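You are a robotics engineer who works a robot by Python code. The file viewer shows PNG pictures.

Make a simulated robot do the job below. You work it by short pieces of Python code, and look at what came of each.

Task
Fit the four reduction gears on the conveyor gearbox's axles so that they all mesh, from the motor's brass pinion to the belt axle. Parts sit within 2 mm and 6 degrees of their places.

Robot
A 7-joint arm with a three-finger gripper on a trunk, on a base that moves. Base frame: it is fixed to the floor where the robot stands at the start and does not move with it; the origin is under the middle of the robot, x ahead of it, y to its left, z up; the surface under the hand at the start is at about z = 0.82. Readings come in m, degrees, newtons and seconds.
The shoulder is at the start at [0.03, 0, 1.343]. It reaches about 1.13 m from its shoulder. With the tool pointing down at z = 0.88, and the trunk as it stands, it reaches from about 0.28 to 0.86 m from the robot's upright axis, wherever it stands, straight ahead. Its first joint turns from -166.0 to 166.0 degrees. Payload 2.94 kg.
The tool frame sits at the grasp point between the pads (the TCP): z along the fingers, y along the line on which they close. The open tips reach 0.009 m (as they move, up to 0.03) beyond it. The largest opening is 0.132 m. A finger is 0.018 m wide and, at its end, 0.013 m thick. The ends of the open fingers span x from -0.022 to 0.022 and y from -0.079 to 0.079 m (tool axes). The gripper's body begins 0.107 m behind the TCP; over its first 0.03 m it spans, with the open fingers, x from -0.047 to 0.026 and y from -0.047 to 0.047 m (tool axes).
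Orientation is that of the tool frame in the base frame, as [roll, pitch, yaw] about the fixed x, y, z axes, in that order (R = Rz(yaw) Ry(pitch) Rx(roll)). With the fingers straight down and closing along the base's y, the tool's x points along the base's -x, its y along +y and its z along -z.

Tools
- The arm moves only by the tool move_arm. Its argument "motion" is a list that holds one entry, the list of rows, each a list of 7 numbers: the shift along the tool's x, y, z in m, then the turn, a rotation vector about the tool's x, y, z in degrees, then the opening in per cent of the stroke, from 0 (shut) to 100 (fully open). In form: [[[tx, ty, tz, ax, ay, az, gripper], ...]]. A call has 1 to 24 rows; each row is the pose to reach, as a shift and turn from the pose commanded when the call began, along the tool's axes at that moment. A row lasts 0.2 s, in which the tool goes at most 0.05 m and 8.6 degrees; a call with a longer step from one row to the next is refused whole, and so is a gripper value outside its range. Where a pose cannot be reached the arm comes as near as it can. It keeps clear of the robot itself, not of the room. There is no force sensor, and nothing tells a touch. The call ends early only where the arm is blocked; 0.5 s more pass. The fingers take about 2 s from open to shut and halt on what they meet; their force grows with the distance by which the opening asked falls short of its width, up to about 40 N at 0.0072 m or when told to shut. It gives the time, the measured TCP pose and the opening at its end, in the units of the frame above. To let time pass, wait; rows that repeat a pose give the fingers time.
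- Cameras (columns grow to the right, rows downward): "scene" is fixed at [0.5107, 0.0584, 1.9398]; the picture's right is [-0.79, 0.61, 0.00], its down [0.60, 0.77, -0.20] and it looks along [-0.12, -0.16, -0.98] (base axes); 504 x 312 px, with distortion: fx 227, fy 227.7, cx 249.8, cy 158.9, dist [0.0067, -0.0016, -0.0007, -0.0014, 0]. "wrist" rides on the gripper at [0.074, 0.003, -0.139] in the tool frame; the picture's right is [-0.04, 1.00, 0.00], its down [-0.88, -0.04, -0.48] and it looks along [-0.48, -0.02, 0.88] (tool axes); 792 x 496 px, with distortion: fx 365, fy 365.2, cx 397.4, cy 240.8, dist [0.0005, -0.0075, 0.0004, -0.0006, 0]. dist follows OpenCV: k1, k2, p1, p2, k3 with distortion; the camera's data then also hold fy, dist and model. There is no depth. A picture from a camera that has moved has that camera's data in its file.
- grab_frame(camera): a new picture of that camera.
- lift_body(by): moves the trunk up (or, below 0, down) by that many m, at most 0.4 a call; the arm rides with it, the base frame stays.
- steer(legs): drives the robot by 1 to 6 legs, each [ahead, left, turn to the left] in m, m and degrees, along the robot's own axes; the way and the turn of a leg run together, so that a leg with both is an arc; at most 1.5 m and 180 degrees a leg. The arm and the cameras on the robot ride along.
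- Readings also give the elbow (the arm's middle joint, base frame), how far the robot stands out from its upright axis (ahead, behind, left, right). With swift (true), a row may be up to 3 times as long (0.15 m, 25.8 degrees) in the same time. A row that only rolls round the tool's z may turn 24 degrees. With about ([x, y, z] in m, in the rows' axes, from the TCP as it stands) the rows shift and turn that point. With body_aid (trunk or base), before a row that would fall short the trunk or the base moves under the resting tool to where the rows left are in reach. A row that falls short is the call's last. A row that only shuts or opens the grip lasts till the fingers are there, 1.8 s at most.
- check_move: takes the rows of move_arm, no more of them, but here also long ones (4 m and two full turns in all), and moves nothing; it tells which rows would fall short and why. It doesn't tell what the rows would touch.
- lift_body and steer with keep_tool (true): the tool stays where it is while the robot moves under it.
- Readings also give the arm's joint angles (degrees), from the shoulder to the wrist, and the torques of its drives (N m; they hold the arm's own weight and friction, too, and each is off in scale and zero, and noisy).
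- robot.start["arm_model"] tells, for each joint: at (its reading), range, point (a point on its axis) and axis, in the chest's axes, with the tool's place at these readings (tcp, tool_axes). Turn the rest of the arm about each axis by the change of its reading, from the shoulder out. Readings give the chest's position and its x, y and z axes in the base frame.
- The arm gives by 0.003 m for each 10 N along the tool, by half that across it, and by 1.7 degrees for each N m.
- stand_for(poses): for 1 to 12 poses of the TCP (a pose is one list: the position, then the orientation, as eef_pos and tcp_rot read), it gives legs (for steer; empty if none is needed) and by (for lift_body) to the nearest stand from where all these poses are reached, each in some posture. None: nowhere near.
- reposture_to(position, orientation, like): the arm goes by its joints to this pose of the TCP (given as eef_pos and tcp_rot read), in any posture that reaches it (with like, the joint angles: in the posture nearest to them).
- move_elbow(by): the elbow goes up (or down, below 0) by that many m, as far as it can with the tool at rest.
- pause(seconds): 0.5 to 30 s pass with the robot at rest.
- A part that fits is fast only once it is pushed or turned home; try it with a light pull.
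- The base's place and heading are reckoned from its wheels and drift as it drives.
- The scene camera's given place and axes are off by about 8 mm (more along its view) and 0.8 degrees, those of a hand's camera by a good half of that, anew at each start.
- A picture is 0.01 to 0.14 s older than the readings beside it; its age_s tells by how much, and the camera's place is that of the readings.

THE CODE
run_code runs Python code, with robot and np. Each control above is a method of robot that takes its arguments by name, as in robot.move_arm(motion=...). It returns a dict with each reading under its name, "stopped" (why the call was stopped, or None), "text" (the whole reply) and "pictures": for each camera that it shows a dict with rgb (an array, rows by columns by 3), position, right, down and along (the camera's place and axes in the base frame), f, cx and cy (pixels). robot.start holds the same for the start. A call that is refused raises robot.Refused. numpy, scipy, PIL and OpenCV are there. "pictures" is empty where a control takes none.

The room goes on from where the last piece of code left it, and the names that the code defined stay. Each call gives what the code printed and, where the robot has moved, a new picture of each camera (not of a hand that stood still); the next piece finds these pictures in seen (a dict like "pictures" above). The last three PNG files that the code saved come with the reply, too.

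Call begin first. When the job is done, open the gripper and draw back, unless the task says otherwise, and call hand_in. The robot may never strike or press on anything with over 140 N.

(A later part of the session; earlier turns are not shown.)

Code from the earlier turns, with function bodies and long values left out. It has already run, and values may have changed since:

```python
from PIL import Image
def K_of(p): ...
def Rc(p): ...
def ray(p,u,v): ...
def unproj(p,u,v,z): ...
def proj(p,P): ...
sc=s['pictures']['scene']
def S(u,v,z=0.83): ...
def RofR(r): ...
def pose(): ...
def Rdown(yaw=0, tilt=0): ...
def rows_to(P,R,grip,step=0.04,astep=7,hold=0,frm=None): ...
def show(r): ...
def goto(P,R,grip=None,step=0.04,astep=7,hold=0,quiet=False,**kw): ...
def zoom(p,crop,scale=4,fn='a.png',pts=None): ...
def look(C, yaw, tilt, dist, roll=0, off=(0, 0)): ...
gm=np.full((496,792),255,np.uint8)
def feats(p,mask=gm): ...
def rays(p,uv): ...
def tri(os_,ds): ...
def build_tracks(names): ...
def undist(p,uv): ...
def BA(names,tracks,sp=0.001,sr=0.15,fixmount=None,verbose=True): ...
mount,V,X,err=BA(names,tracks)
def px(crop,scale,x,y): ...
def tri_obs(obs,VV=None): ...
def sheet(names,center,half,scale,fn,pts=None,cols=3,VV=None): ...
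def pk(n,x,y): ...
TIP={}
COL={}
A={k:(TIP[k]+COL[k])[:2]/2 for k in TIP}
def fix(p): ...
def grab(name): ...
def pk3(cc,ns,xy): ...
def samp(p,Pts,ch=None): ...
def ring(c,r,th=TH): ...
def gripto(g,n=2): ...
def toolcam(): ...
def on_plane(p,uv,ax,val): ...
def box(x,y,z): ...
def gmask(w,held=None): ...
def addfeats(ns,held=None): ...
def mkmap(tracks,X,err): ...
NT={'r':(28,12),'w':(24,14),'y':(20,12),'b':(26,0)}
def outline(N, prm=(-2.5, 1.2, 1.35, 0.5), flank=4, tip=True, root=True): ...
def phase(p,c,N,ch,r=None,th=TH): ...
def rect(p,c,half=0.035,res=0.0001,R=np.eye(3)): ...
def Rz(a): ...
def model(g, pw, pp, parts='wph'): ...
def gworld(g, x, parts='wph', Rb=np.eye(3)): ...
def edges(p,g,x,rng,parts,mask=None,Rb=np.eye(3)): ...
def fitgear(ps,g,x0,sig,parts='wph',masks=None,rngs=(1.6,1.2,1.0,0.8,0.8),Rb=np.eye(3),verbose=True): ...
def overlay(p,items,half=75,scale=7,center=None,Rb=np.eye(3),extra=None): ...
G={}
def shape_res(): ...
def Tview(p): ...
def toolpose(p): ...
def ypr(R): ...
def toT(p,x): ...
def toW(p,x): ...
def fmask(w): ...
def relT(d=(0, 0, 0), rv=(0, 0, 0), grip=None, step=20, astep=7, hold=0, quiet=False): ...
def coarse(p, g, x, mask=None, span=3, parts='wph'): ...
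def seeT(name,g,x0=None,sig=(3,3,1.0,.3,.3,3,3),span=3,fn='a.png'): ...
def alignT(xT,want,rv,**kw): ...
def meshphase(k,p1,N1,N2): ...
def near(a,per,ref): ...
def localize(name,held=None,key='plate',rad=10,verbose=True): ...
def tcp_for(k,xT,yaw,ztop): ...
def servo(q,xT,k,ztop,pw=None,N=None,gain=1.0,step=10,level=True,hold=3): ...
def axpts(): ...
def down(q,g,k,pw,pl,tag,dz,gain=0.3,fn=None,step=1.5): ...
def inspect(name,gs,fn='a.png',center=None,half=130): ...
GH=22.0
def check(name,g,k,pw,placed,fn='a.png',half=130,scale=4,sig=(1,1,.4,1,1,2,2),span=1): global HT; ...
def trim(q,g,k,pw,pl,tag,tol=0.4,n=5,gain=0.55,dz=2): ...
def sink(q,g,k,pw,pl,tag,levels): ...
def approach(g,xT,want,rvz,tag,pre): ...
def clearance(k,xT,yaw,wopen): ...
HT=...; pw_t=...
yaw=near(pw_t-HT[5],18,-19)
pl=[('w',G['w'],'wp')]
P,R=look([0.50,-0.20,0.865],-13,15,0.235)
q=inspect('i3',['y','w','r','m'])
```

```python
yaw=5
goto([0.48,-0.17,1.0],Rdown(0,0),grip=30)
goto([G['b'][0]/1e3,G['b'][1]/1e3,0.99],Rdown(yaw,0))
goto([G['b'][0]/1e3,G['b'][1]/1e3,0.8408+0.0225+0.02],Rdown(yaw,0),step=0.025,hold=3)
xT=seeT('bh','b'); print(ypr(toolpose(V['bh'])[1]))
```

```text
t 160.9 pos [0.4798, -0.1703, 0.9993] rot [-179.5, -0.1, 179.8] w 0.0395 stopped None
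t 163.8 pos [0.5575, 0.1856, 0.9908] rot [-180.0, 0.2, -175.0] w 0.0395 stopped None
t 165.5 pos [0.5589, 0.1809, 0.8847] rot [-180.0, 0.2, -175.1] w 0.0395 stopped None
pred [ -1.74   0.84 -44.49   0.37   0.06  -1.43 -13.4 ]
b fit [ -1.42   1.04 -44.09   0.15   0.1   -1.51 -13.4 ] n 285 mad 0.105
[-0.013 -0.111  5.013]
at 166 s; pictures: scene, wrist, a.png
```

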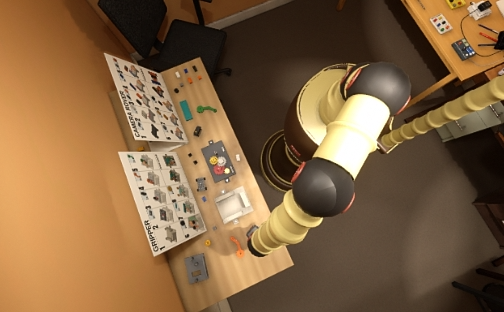

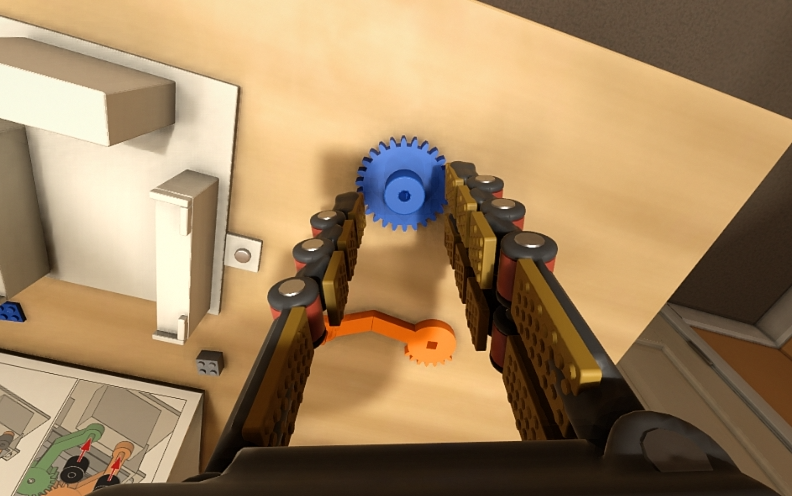

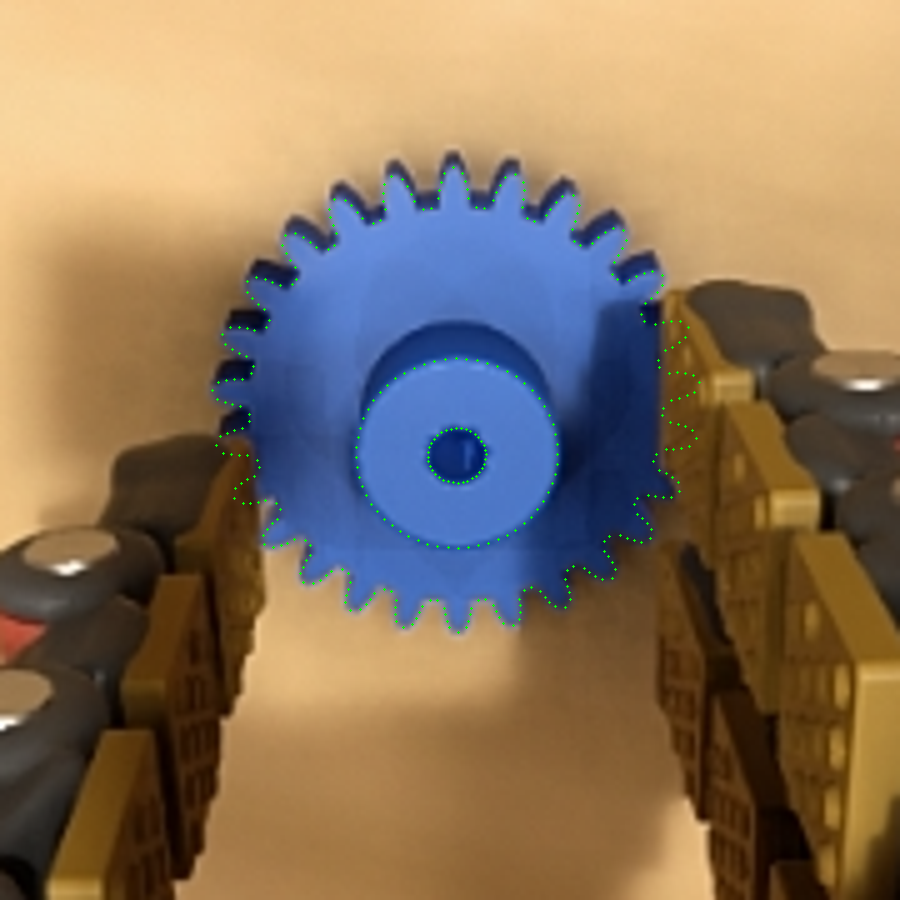

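```python
want=np.array([-0.2,1.4,-22.0])
xT=approach('b',xT,want,0,'bg',21)
if np.abs(xT[:3]-want).max()<1.2:
    show(gripto(21,2)); show(gripto(11.5,4))
    HT=seeT('bg_c','b',xT,sig=(3,3,.6,1,1,3,3),span=1.5)
    pw_t=meshphase(4,G['y'][6],12,26)
    for ref in np.arange(-42,55,360/26):
        yaw=near(pw_t-HT[5],360/26,ref); print(round(yaw,2),clearance(4,HT,yaw,30))
```

```text
t 166.9 pos [0.5596, 0.1796, 0.8621] rot [-180.0, 0.2, -175.1] w 0.0395 stopped None
b fit [ -0.57   1.38 -21.4   -0.     0.11  -1.51 -13.4 ] n 255 mad 0.118
t 168.1 pos [0.56, 0.1797, 0.8622] rot [-179.9, 0.1, -175.1] w 0.0276 stopped None
t 169.7 pos [0.5594, 0.1798, 0.8625] rot [-179.8, -0.1, -175.1] w 0.0202 stopped None
b fit [  0.13   1.55 -21.48   0.07   0.13  -1.64 -13.39] n 169 mad 0.099
-47.89 {3: np.float64(7.1)}
-34.04 {3: np.float64(5.8)}
-20.2 {3: np.float64(2.4)}
-6.35 {3: np.float64(0.1)}
7.5 {3: np.float64(6.0)}
21.34 {3: np.float64(10.1)}
35.19 {3: np.float64(13.5)}
49.04 {3: np.float64(18.8)}
at 170 s; pictures: scene, wrist, a.png
```

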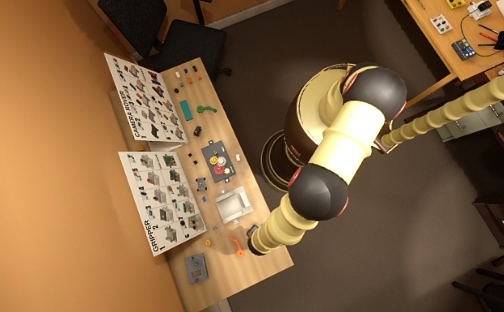

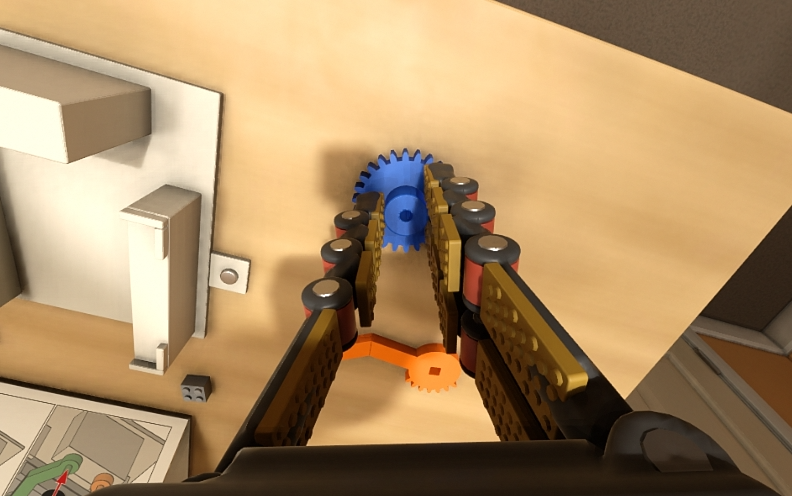

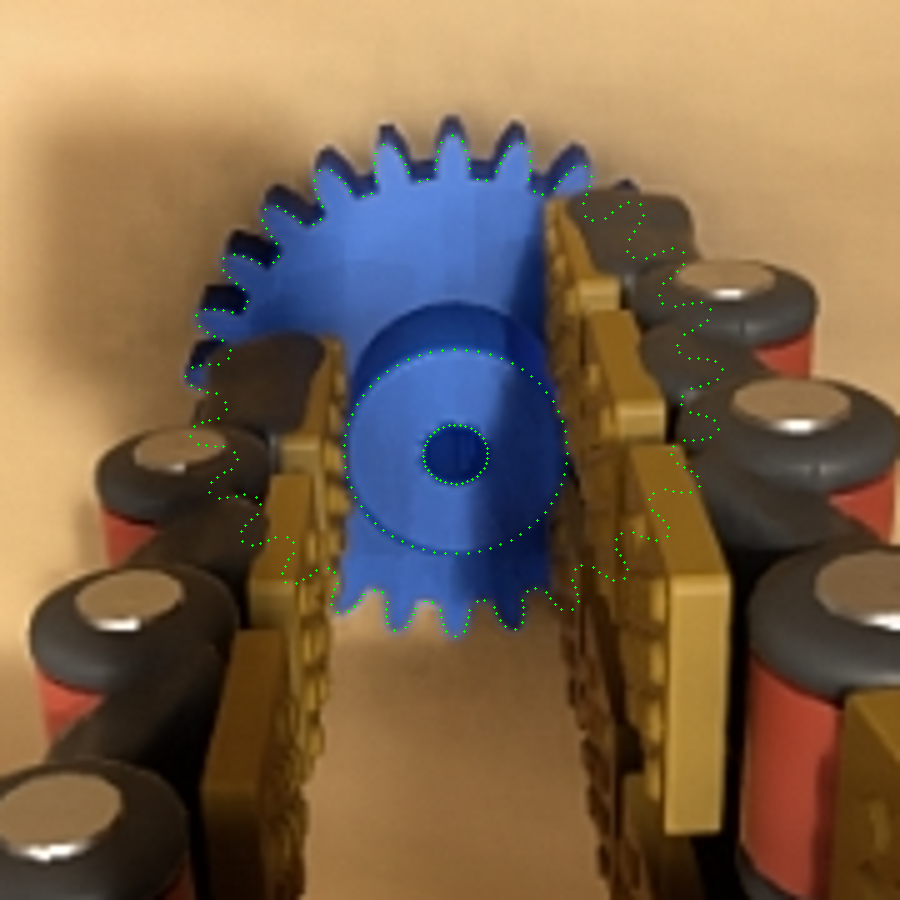

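```python
relT((0,0,30),step=10); relT((0,0,105),step=30)
yaw=near(pw_t-HT[5],360/26,21)
P=tcp_for(4,HT,yaw,0.93)
goto([P[0],P[1],0.995],Rdown(yaw,0),step=0.03,hold=2)
pl=[('y',G['y'],'wp')]
q=check('b_a','b',4,pw_t,pl,fn=None)
servo(q,HT,4,TIP[4][2]*1e3+GH+14,pw_t,26,step=15); q=check('b_b','b',4,pw_t,pl,fn=None)
servo(q,HT,4,TIP[4][2]*1e3+GH+3,gain=0.6,level=False,step=4); q=check('b_c','b',4,pw_t,pl)
```

```text
t 170.9 pos [0.5575, 0.1799, 0.8902] rot [-179.8, -0.2, -175.1] w 0.0202 stopped None
t 172.2 pos [0.5589, 0.1786, 0.9958] rot [179.8, -0.2, -175.1] w 0.0202 stopped None
t 176.7 pos [0.4843, -0.2391, 0.9954] rot [-179.7, 0.2, -158.6] w 0.0202 stopped None
b fit [  0.25   1.55 -21.42   0.04   0.54  -1.69 -13.39] n 162 mad 0.11
loc b_a n 85 inl 77 med 0.22 [-0.52 -0.95  0.37 -0.02  0.04  0.06]
gear err xy [0.66 0.93] bottom over tip 65.48 over seat 89.7 tilt [-0.3   0.22] phase err 0.1
servo [ -0.66  -0.93 -51.48] [ 0.3  -0.22 -0.1 ]
t 178.1 pos [0.4813, -0.2397, 0.9437] rot [179.8, 0.4, -158.5] w 0.0202 stopped None
b fit [  0.21   1.48 -21.29   0.33   0.64  -1.65 -13.39] n 157 mad 0.11
loc b_b n 93 inl 78 med 0.24 [-0.95  0.21 -0.28  0.    0.02  0.07]
gear err xy [-0.85  0.49] bottom over tip 13.9 over seat 38.12 tilt [0.46 0.41] phase err 0.14
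servo [  0.51  -0.3  -10.9 ] [0. 0. 0.]
t 179.4 pos [0.4827, -0.2392, 0.9343] rot [179.8, 0.4, -158.5] w 0.0202 stopped None
b fit [  0.17   1.53 -21.25   0.13   0.58  -1.65 -13.4 ] n 166 mad 0.128
loc b_c n 89 inl 83 med 0.26 [ 0.04 -0.54  0.27  0.02  0.05 -0.01]
gear err xy [0.26 0.84] bottom over tip 3.12 over seat 27.34 tilt [0.25 0.32] phase err 0.15
at 179 s; pictures: scene, wrist, a.png
```

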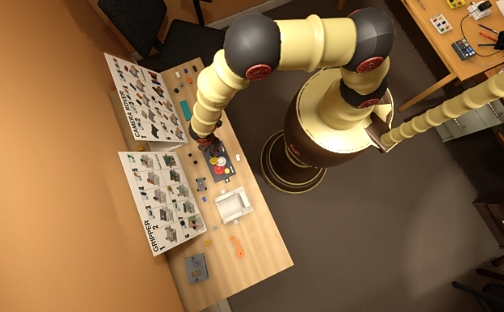

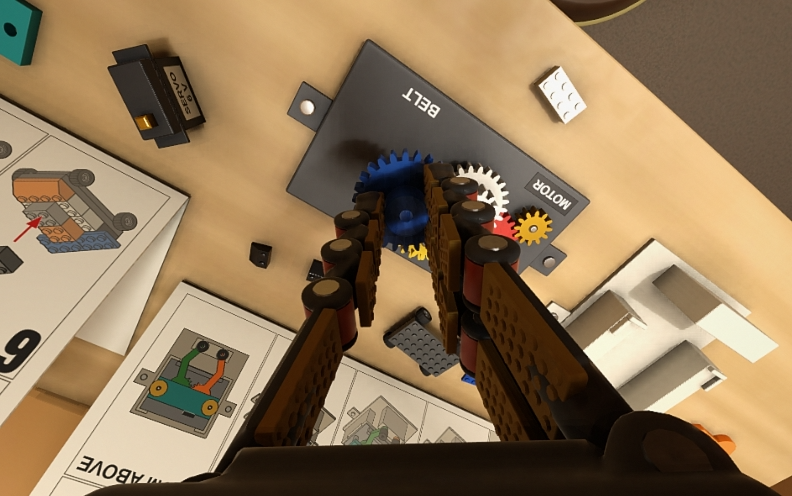

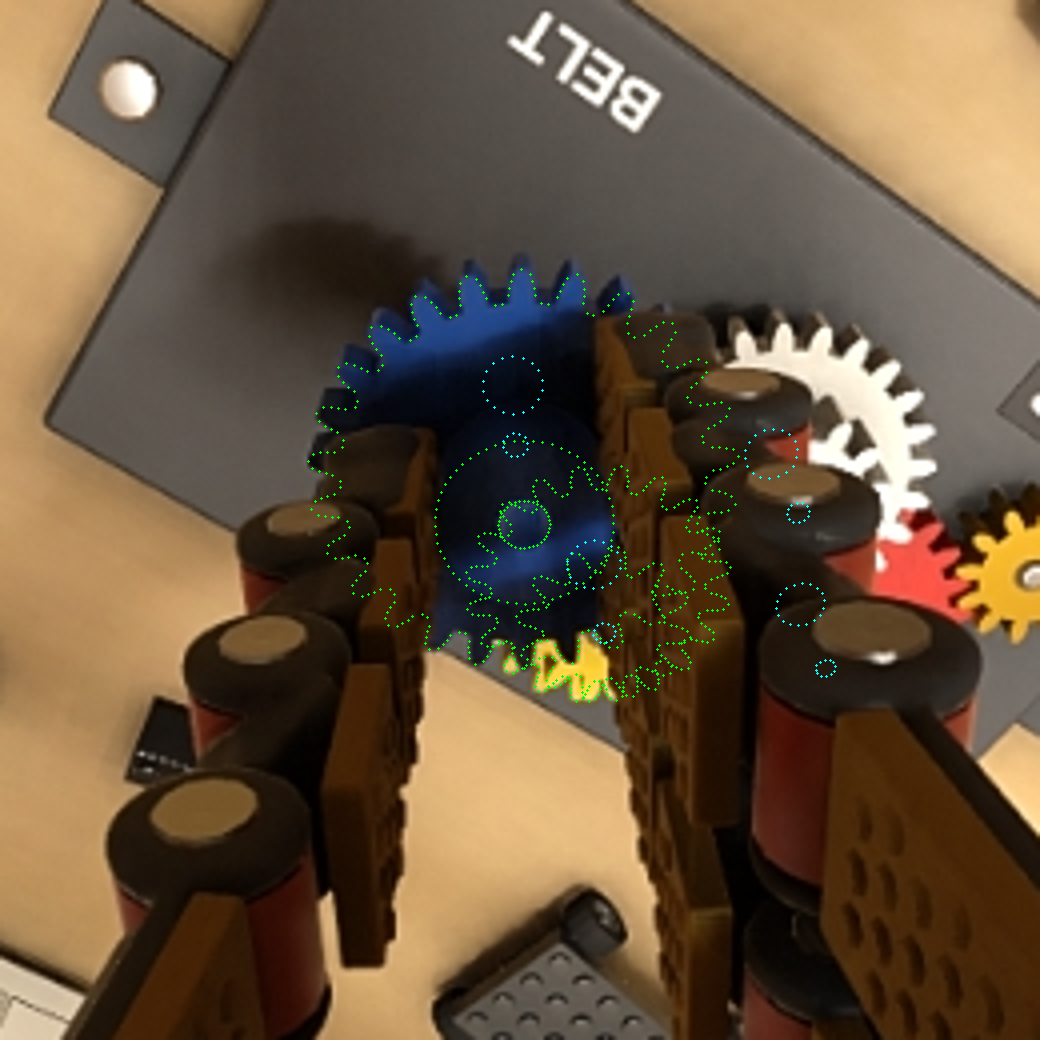

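```python
q=trim(q,'b',4,pw_t,pl,'b_t',tol=0.45)
if np.linalg.norm(toW(q,HT)[:2]-A[4]*1e3)<0.6:
    q=sink(q,'b',4,pw_t,pl,'b_f',[21,13,8.5,4,0.8])
```

```text
servo [-0.14 -0.46 -0.56] [0. 0. 0.]
t 180.3 pos [0.4827, -0.2416, 0.9313] rot [179.8, 0.4, -158.5] w 0.0202 stopped None
b fit [  0.16   1.53 -21.24   0.14   0.54  -1.63 -13.4 ] n 162 mad 0.118
loc b_t0 n 90 inl 85 med 0.24 [-0.56 -0.29 -1.03  0.06 -0.07  0.06]
gear err xy [-0.06 -0.37] bottom over tip 2.27 over seat 26.5 tilt [0.3  0.26] phase err 0.14
servo [ 0.02  0.11 -5.5 ] [0. 0. 0.]
t 181.6 pos [0.4826, -0.2401, 0.9271] rot [179.9, 0.3, -158.5] w 0.0202 stopped None
b fit [  0.14   1.52 -21.19   0.12   0.6   -1.6  -13.4 ] n 166 mad 0.118
loc b_f0 n 86 inl 80 med 0.24 [-0.59 -0.11 -0.3   0.05  0.02  0.05]
gear err xy [ 0.17 -0.07] bottom over tip -3.15 over seat 21.08 tilt [0.23 0.38] phase err 0.19
  lag 0.08 slip [-0.02 -0.01  0.05 -0.02  0.06  0.03  0.  ] tq [-2.3, -40.59, -17.61, -4.08, -0.08, -0.9, -0.03]
servo [-0.05  0.02 -8.08] [0. 0. 0.]
t 183.3 pos [0.4834, -0.2408, 0.9189] rot [179.8, 0.4, -158.5] w 0.0202 stopped None
b fit [  0.13   1.53 -21.09   0.13   0.66  -1.61 -13.4 ] n 156 mad 0.11
loc b_f1 n 84 inl 74 med 0.22 [-1.67  0.09  0.66  0.   -0.    0.05]
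gear err xy [-0.17 -0.34] bottom over tip -10.69 over seat 13.54 tilt [0.3  0.39] phase err 0.17
  lag 0.54 slip [-0.01  0.01  0.1   0.01  0.06 -0.02 -0.  ] tq [-1.92, -40.63, -17.44, -3.52, -0.32, -0.41, 0.0]
servo [ 0.05  0.1  -5.04] [0. 0. 0.]
t 184.6 pos [0.4832, -0.2411, 0.9146] rot [179.8, 0.5, -158.5] w 0.0202 stopped None
b fit [  0.06   1.54 -20.99   0.1    0.59  -1.58 -13.4 ] n 159 mad 0.109
loc b_f2 n 82 inl 73 med 0.21 [-0.16 -0.28 -1.13  0.   -0.09 -0.02]
gear err xy [-0.28  0.  ] bottom over tip -15.96 over seat 8.27 tilt [0.2  0.26] phase err 0.21
  lag -0.23 slip [-0.07  0.01  0.11 -0.03 -0.07  0.03  0.  ] tq [-1.4, -39.84, -16.92, -2.27, -0.14, -0.01, -0.12]
servo [ 0.09 -0.   -4.27] [0. 0. 0.]
t 185.7 pos [0.4825, -0.2416, 0.9094] rot [179.8, 0.3, -158.4] w 0.0202 stopped None
b fit [  0.06   1.52 -20.93   0.21   0.59  -1.57 -13.4 ] n 148 mad 0.122
loc b_f3 n 82 inl 72 med 0.27 [-0.2  -1.53 -0.31  0.04  0.    0.02]
gear err xy [ 0.08 -0.03] bottom over tip -19.86 over seat 4.36 tilt [0.28 0.45] phase err 0.21
  lag 0.36 slip [ 0.01 -0.02  0.06  0.11  0.    0.01  0.  ] tq [-2.61, -39.86, -18.41, -4.14, 0.0, -0.42, -0.11]
servo [-0.03  0.01 -3.56] [0. 0. 0.]
t 186.8 pos [0.4821, -0.2409, 0.9055] rot [179.8, 0.4, -158.5] w 0.0202 stopped None
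b fit [  0.03   1.49 -20.99   0.26   0.39  -1.59 -13.4 ] n 142 mad 0.12
loc b_f4 n 79 inl 75 med 0.24 [-1.57 -0.19 -0.49  0.09  0.08  0.01]
gear err xy [ 0.12 -0.23] bottom over tip -23.66 over seat 0.56 tilt [0.43 0.27] phase err 0.21
  lag -0.24 slip [-0.03 -0.03 -0.06  0.05 -0.2  -0.01  0.  ] tq [-2.52, -41.38, -17.74, -3.28, -0.08, -0.76, -0.1]
at 187 s; pictures: scene, wrist, a.png
```

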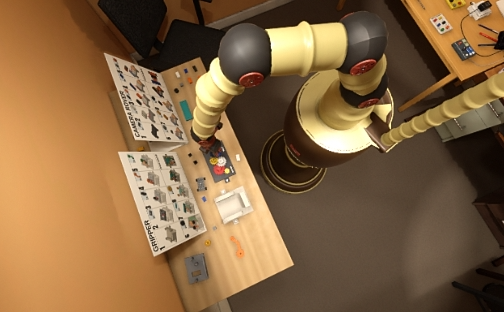

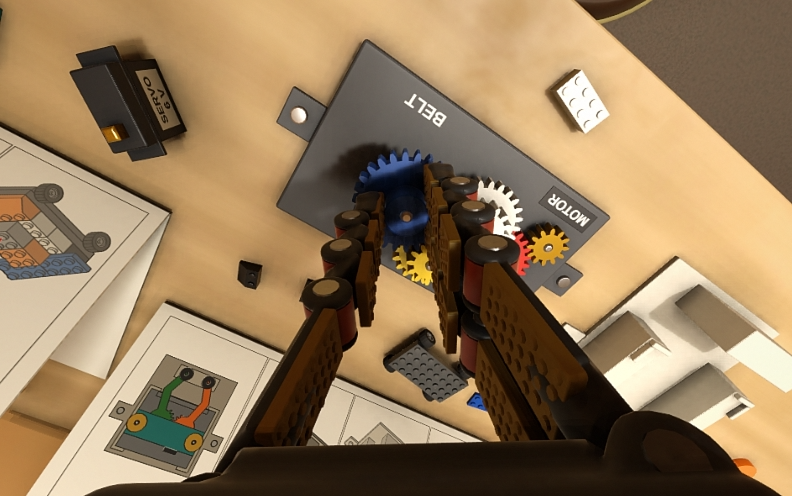

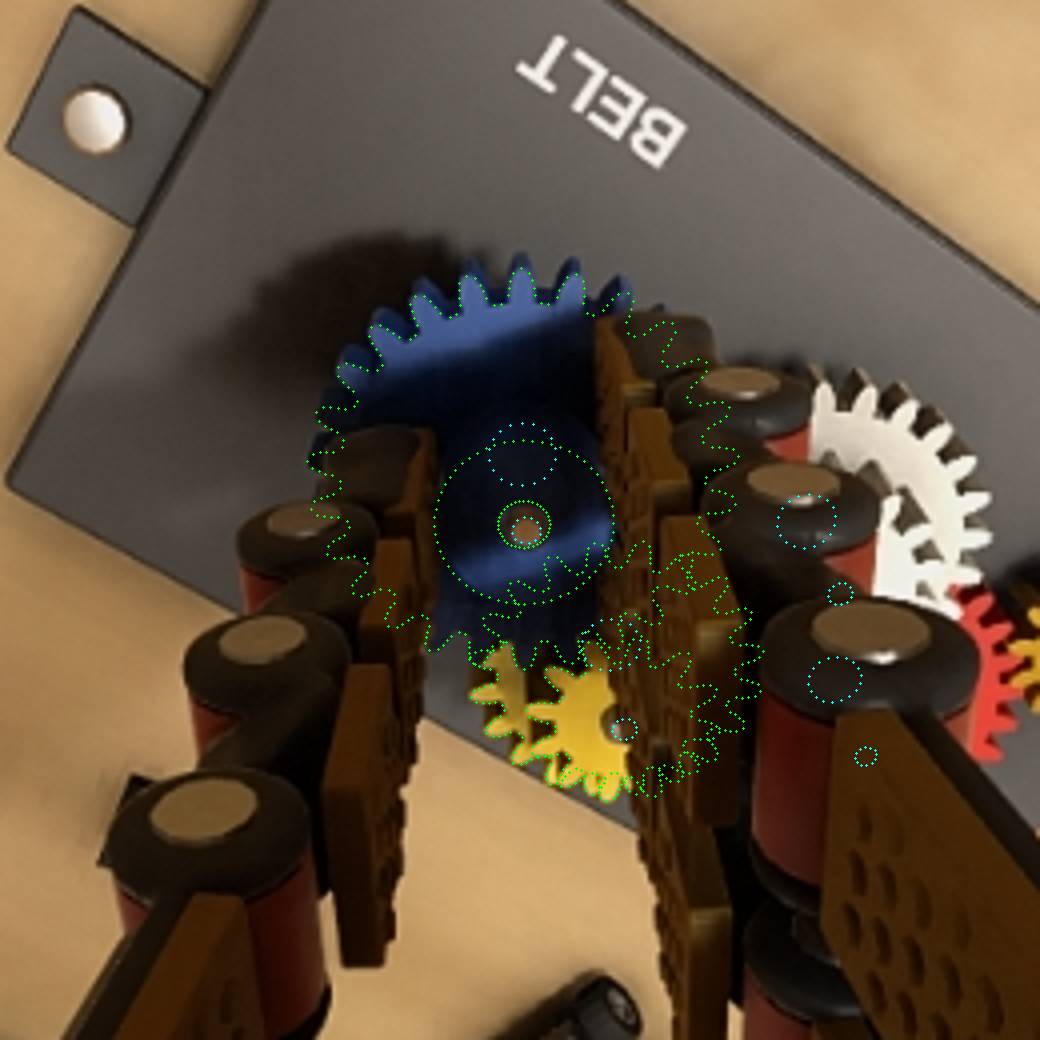

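```python
q,lag=down(q,'b',4,pw_t,pl,'b_g',1.3,gain=0)
G['b']=toW(q,HT)
show(gripto(21,3))
relT((0,0,25),step=7); relT((0,0,35),step=20)
Cc=[0.498,-0.198,0.862]; ns=[]
for j,a in enumerate([(-13,26,0.245,0),(-13,-8,0.25,0),(45,5,0.25,0),(-13,10,0.25,0),(-70,5,0.25,0)]):
    P,R=look(Cc,*a); goto(P,R,grip=100,hold=3); grab('f%d'%j); localize('f%d'%j); ns.append('f%d'%j)
for g,k in (('m',0),('r',1),('w',2),('y',3),('b',4)):
    G[g]=fitgear([V[n] for n in ns],g,G[g],[1,1,2,1.5,1.5,3,3],parts='p' if g=='m' else 'wp',masks=[gm]*len(ns))
    if k: print('   off axle',(G[g][:2]-A[k]*1e3).round(2),'over seat',round(G[g][2]-GH-COL[k][2]*1e3,2))
for k,(a,b) in enumerate(zip('mrwy','rwyb'),1):
    t=meshphase(k,G[a][6],NT[a][1],NT[b][0]); N=NT[b][0]; e=G[b][5]-near(t,360/N,G[b][5]); print(a,b,'mesh error at pitch circle mm',round(np.radians(e)*N,2))
zoom(V['f0'],(290,150,510,330),6,'a.png'); zoom(V['f1'],(290,150,510,330),6,'b.png')
```

```text
servo [-0.   0.  -1.3] [0. 0. 0.]
t 187.5 pos [0.4819, -0.2408, 0.9051] rot [179.8, 0.4, -158.5] w 0.0202 stopped None
b fit [  0.04   1.54 -21.08   0.04   0.42  -1.59 -13.4 ] n 155 mad 0.115
loc b_g n 82 inl 69 med 0.25 [-0.51 -1.2   0.32  0.   -0.01  0.02]
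gear err xy [-0.12 -0.08] bottom over tip -24.09 over seat 0.14 tilt [0.19 0.08] phase err 0.18
  lag 0.88 slip [ 0.01  0.05 -0.09 -0.22  0.03 -0.01 -0.  ] tq [-1.45, -40.12, -17.04, -2.87, -0.24, -0.1, -0.09]
t 188.9 pos [0.4832, -0.2391, 0.9057] rot [179.8, 0.4, -158.5] w 0.0276 stopped None
t 190.2 pos [0.4823, -0.2397, 0.9313] rot [179.8, 0.4, -158.5] w 0.0276 stopped None
t 191.2 pos [0.4819, -0.24, 0.9642] rot [179.7, 0.4, -158.5] w 0.0276 stopped None
t 193.5 pos [0.4951, -0.196, 0.9501] rot [-179.7, -26.0, 166.6] w 0.1321 stopped None
loc f0 n 86 inl 75 med 0.18 [-1.    1.18  1.85 -0.03 -0.08 -0.09]
t 195.4 pos [0.4414, -0.1839, 0.934] rot [179.8, 8.2, 167.3] w 0.1321 stopped None
loc f1 n 111 inl 100 med 0.25 [-0.39 -0.01 -0.76  0.04  0.04  0.01]
t 197.9 pos [0.4702, -0.223, 0.9478] rot [179.8, -5.1, -135.0] w 0.1321 stopped None
loc f2 n 114 inl 105 med 0.21 [-0.72 -0.91 -0.47  0.03  0.07 -0.  ]
t 200.4 pos [0.4679, -0.1897, 0.9491] rot [179.8, -9.8, 166.7] w 0.1321 stopped None
loc f3 n 116 inl 111 med 0.18 [ 0.16 -0.79 -0.72 -0.19 -0.   -0.16]
t 202.9 pos [0.4874, -0.1602, 0.946] rot [-179.8, -4.7, 110.1] w 0.1321 stopped None
loc f4 n 90 inl 78 med 0.18 [-0.48  0.82 -1.04  0.05 -0.12 -0.07]
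m fit [ 492.68 -136.31  840.82    0.13    0.27    0.    -14.25] n 660 mad 0.106
r fit [ 516.3  -168.86  851.87    0.02   -0.02   11.85   16.12] n 1812 mad 0.11
   off axle [ 0.29 -0.06] over seat -0.32
w fit [ 487.08 -189.93  863.      0.07    0.07   -7.25   -7.29] n 1848 mad 0.102
   off axle [ 0.31 -0.1 ] over seat 0.21
y fit [ 511.23 -213.58  873.94   -0.04    0.01   -6.65  -18.72] n 1308 mad 0.105
   off axle [-0.05 -0.03] over seat -0.12
b fit [ 482.47 -238.16  885.07   -0.19   -0.09   19.96   11.81] n 1602 mad 0.104
   off axle [0.05 0.27] over seat -0.21
m r mesh error at pitch circle mm -0.15
r w mesh error at pitch circle mm -0.12
w y mesh error at pitch circle mm 0.06
y b mesh error at pitch circle mm 0.1
at 203 s; pictures: scene, wrist, a.png, b.png
```

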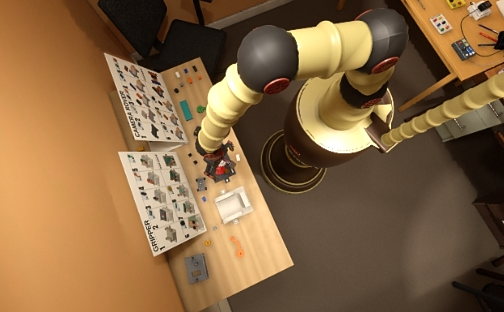

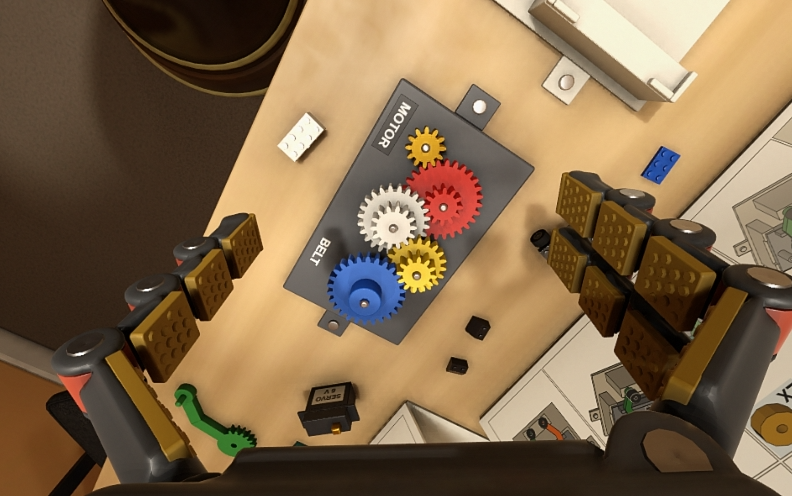

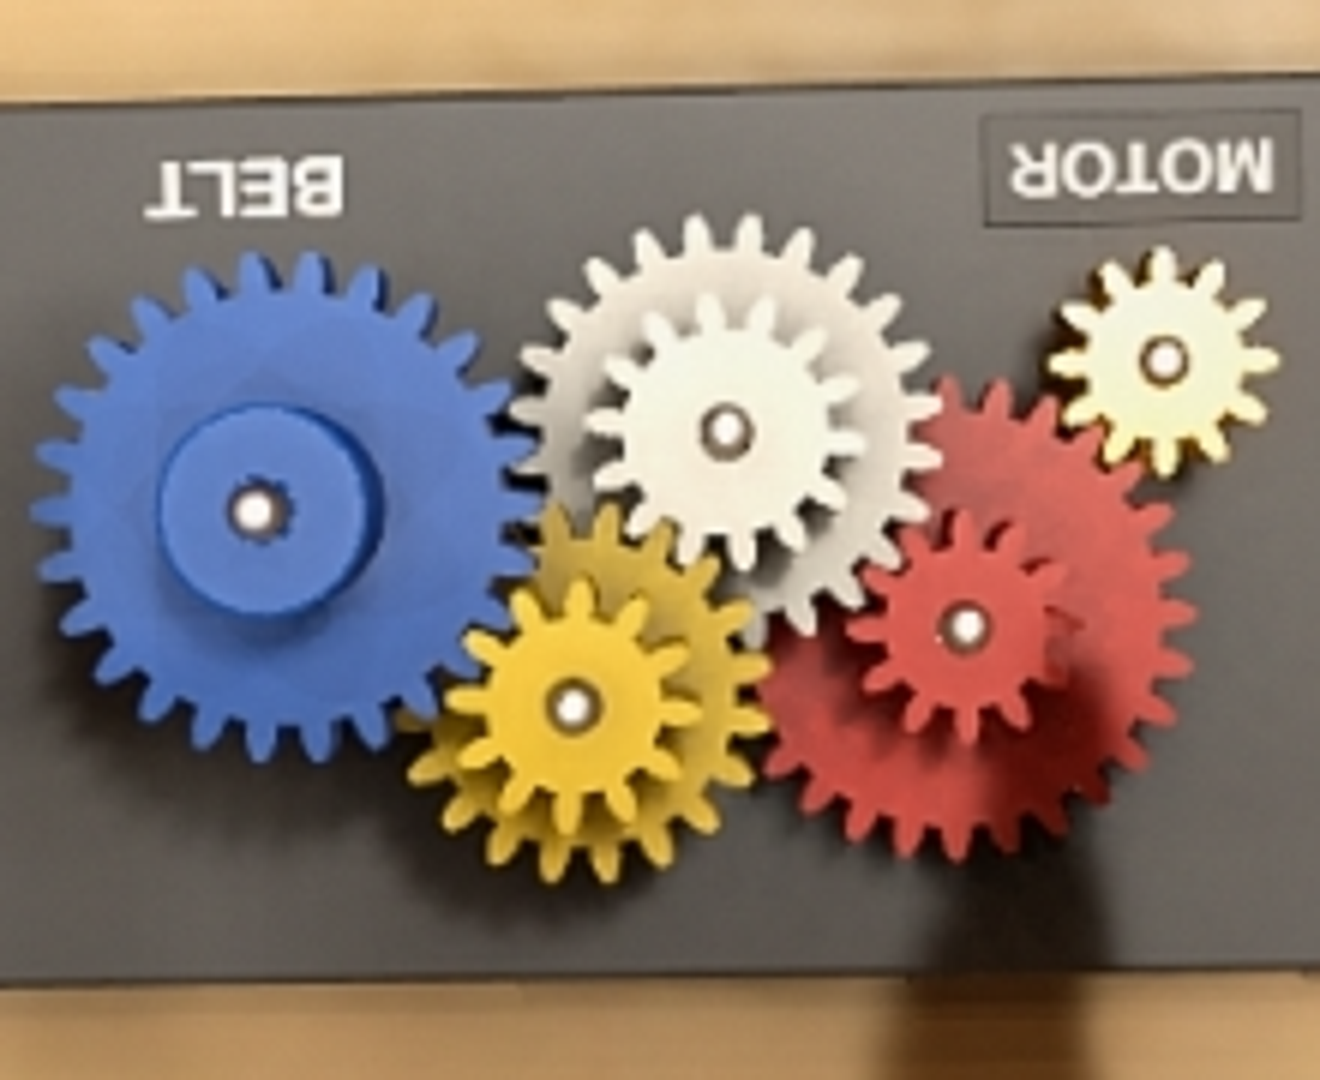

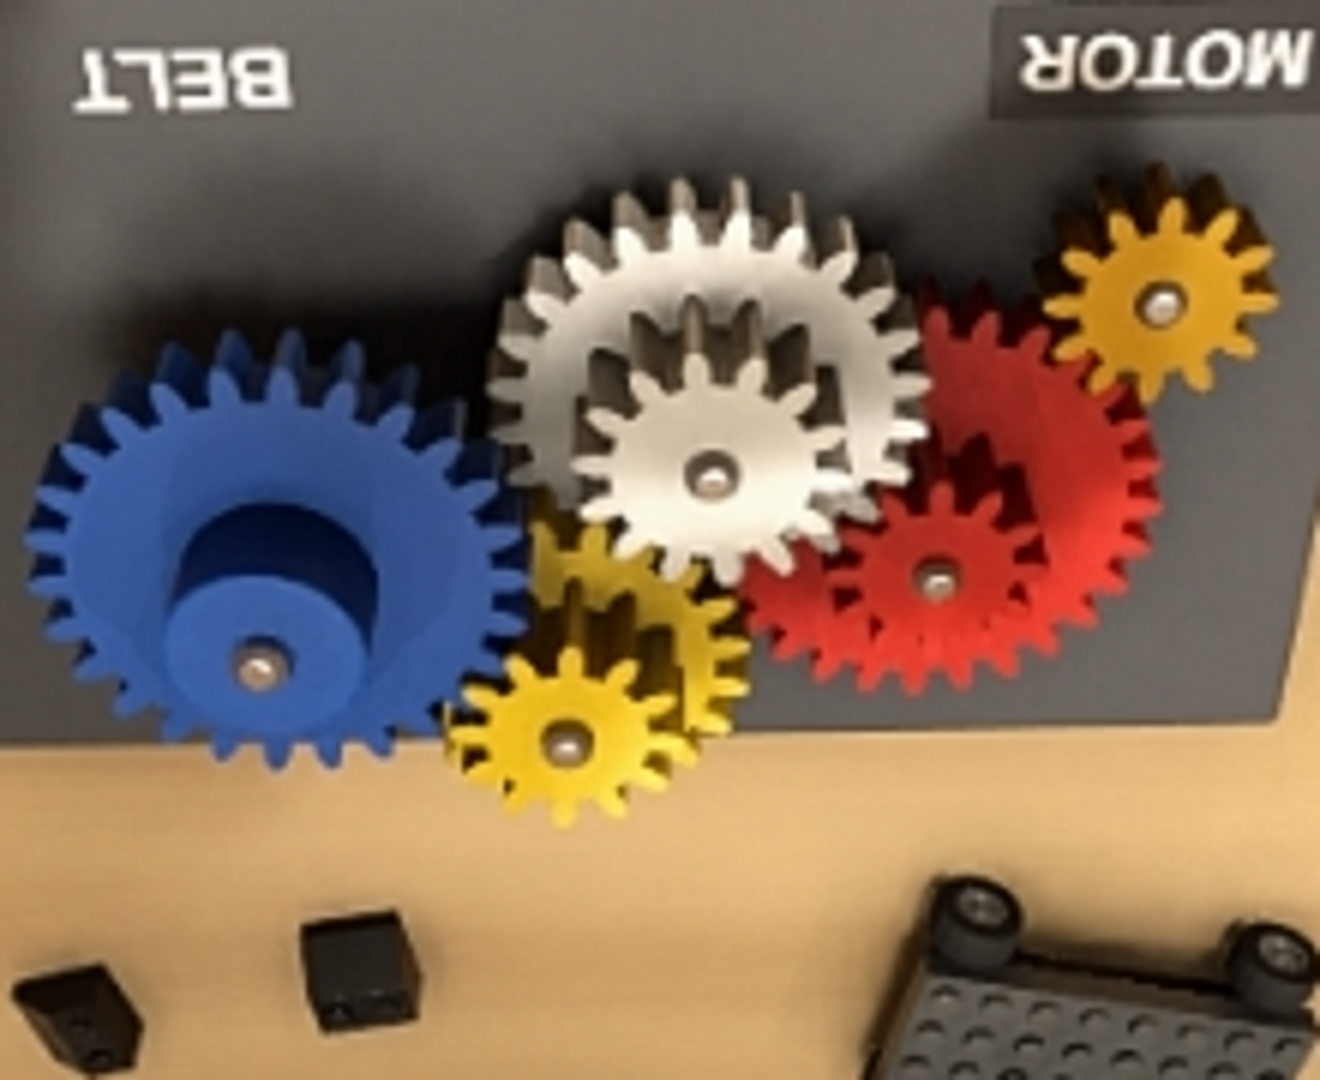

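```python
goto([0.46,-0.18,1.06],Rdown(-30,0))
goto([0.2645,-0.4534,1.1375],Rdown(0,0),hold=1)
r=robot.pause(seconds=2)
p=robot.grab_frame(camera='scene')['pictures']['scene']
a=Image.fromarray(sc['rgb']).crop((90,30,310,312)).resize((660,846),Image.LANCZOS); b=Image.fromarray(p['rgb']).crop((90,30,310,312)).resize((660,846),Image.LANCZOS)
Image.fromarray(np.hstack([np.array(a),np.array(b)])).save('a.png')
```

```text
t 204.7 pos [0.46, -0.1799, 1.0603] rot [179.8, 0.1, 150.0] w 0.1321 stopped None
t 207.4 pos [0.265, -0.4531, 1.1399] rot [179.9, -0.2, 180.0] w 0.1321 stopped None
at 209 s; pictures: scene, wrist, a.png
```

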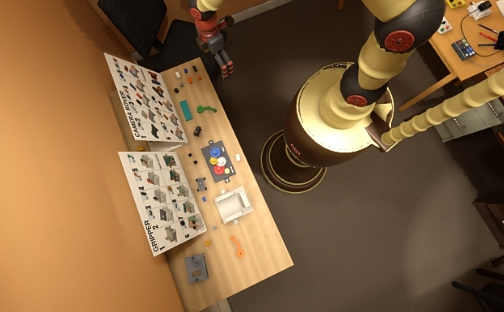

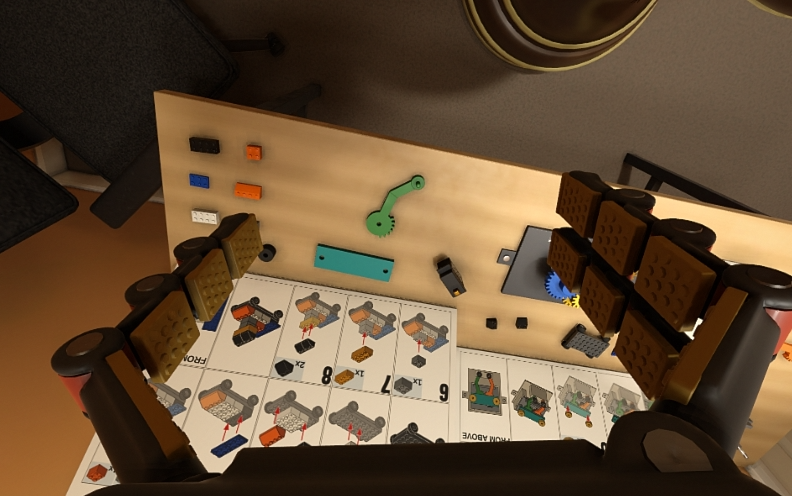

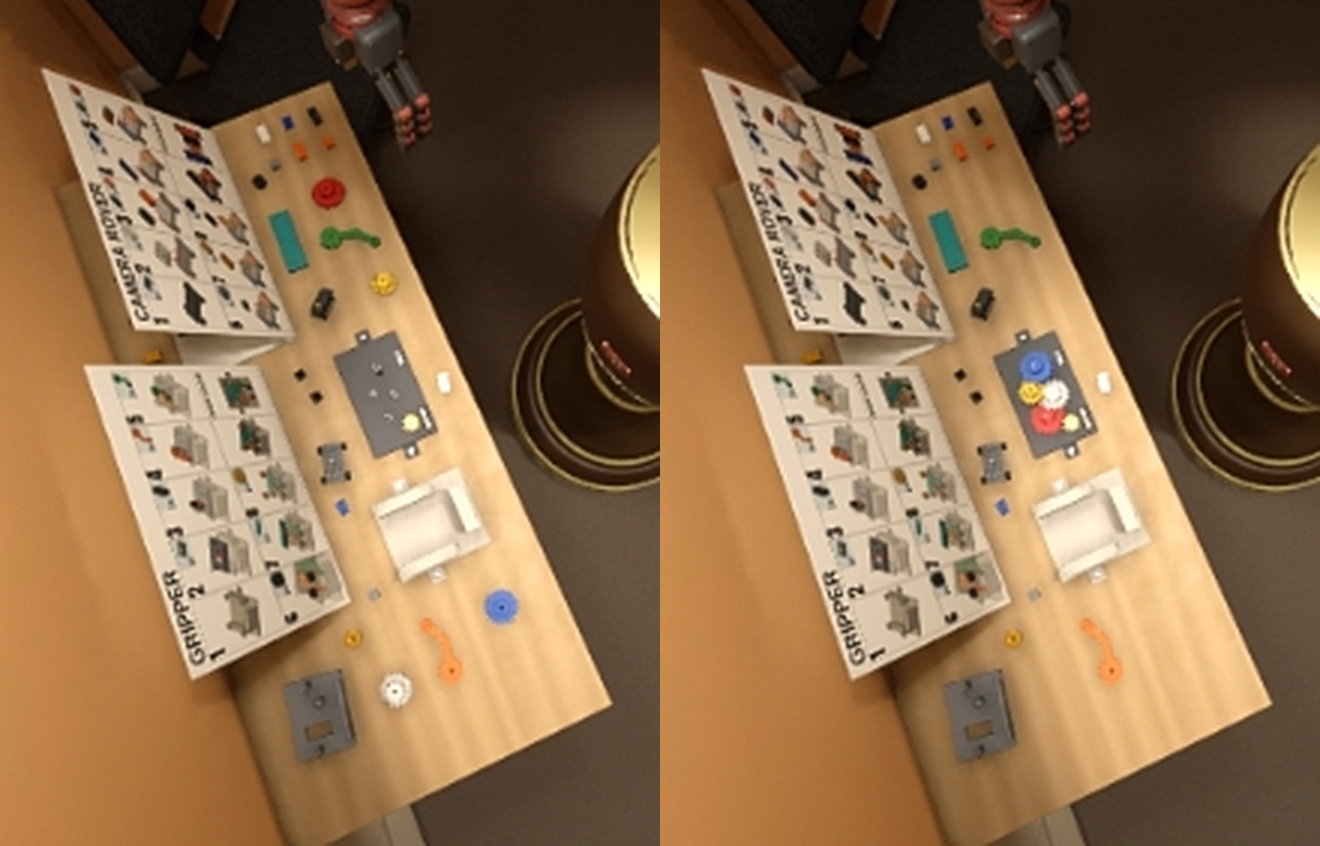

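Request:
hand_in()

```text
Handed in.
```

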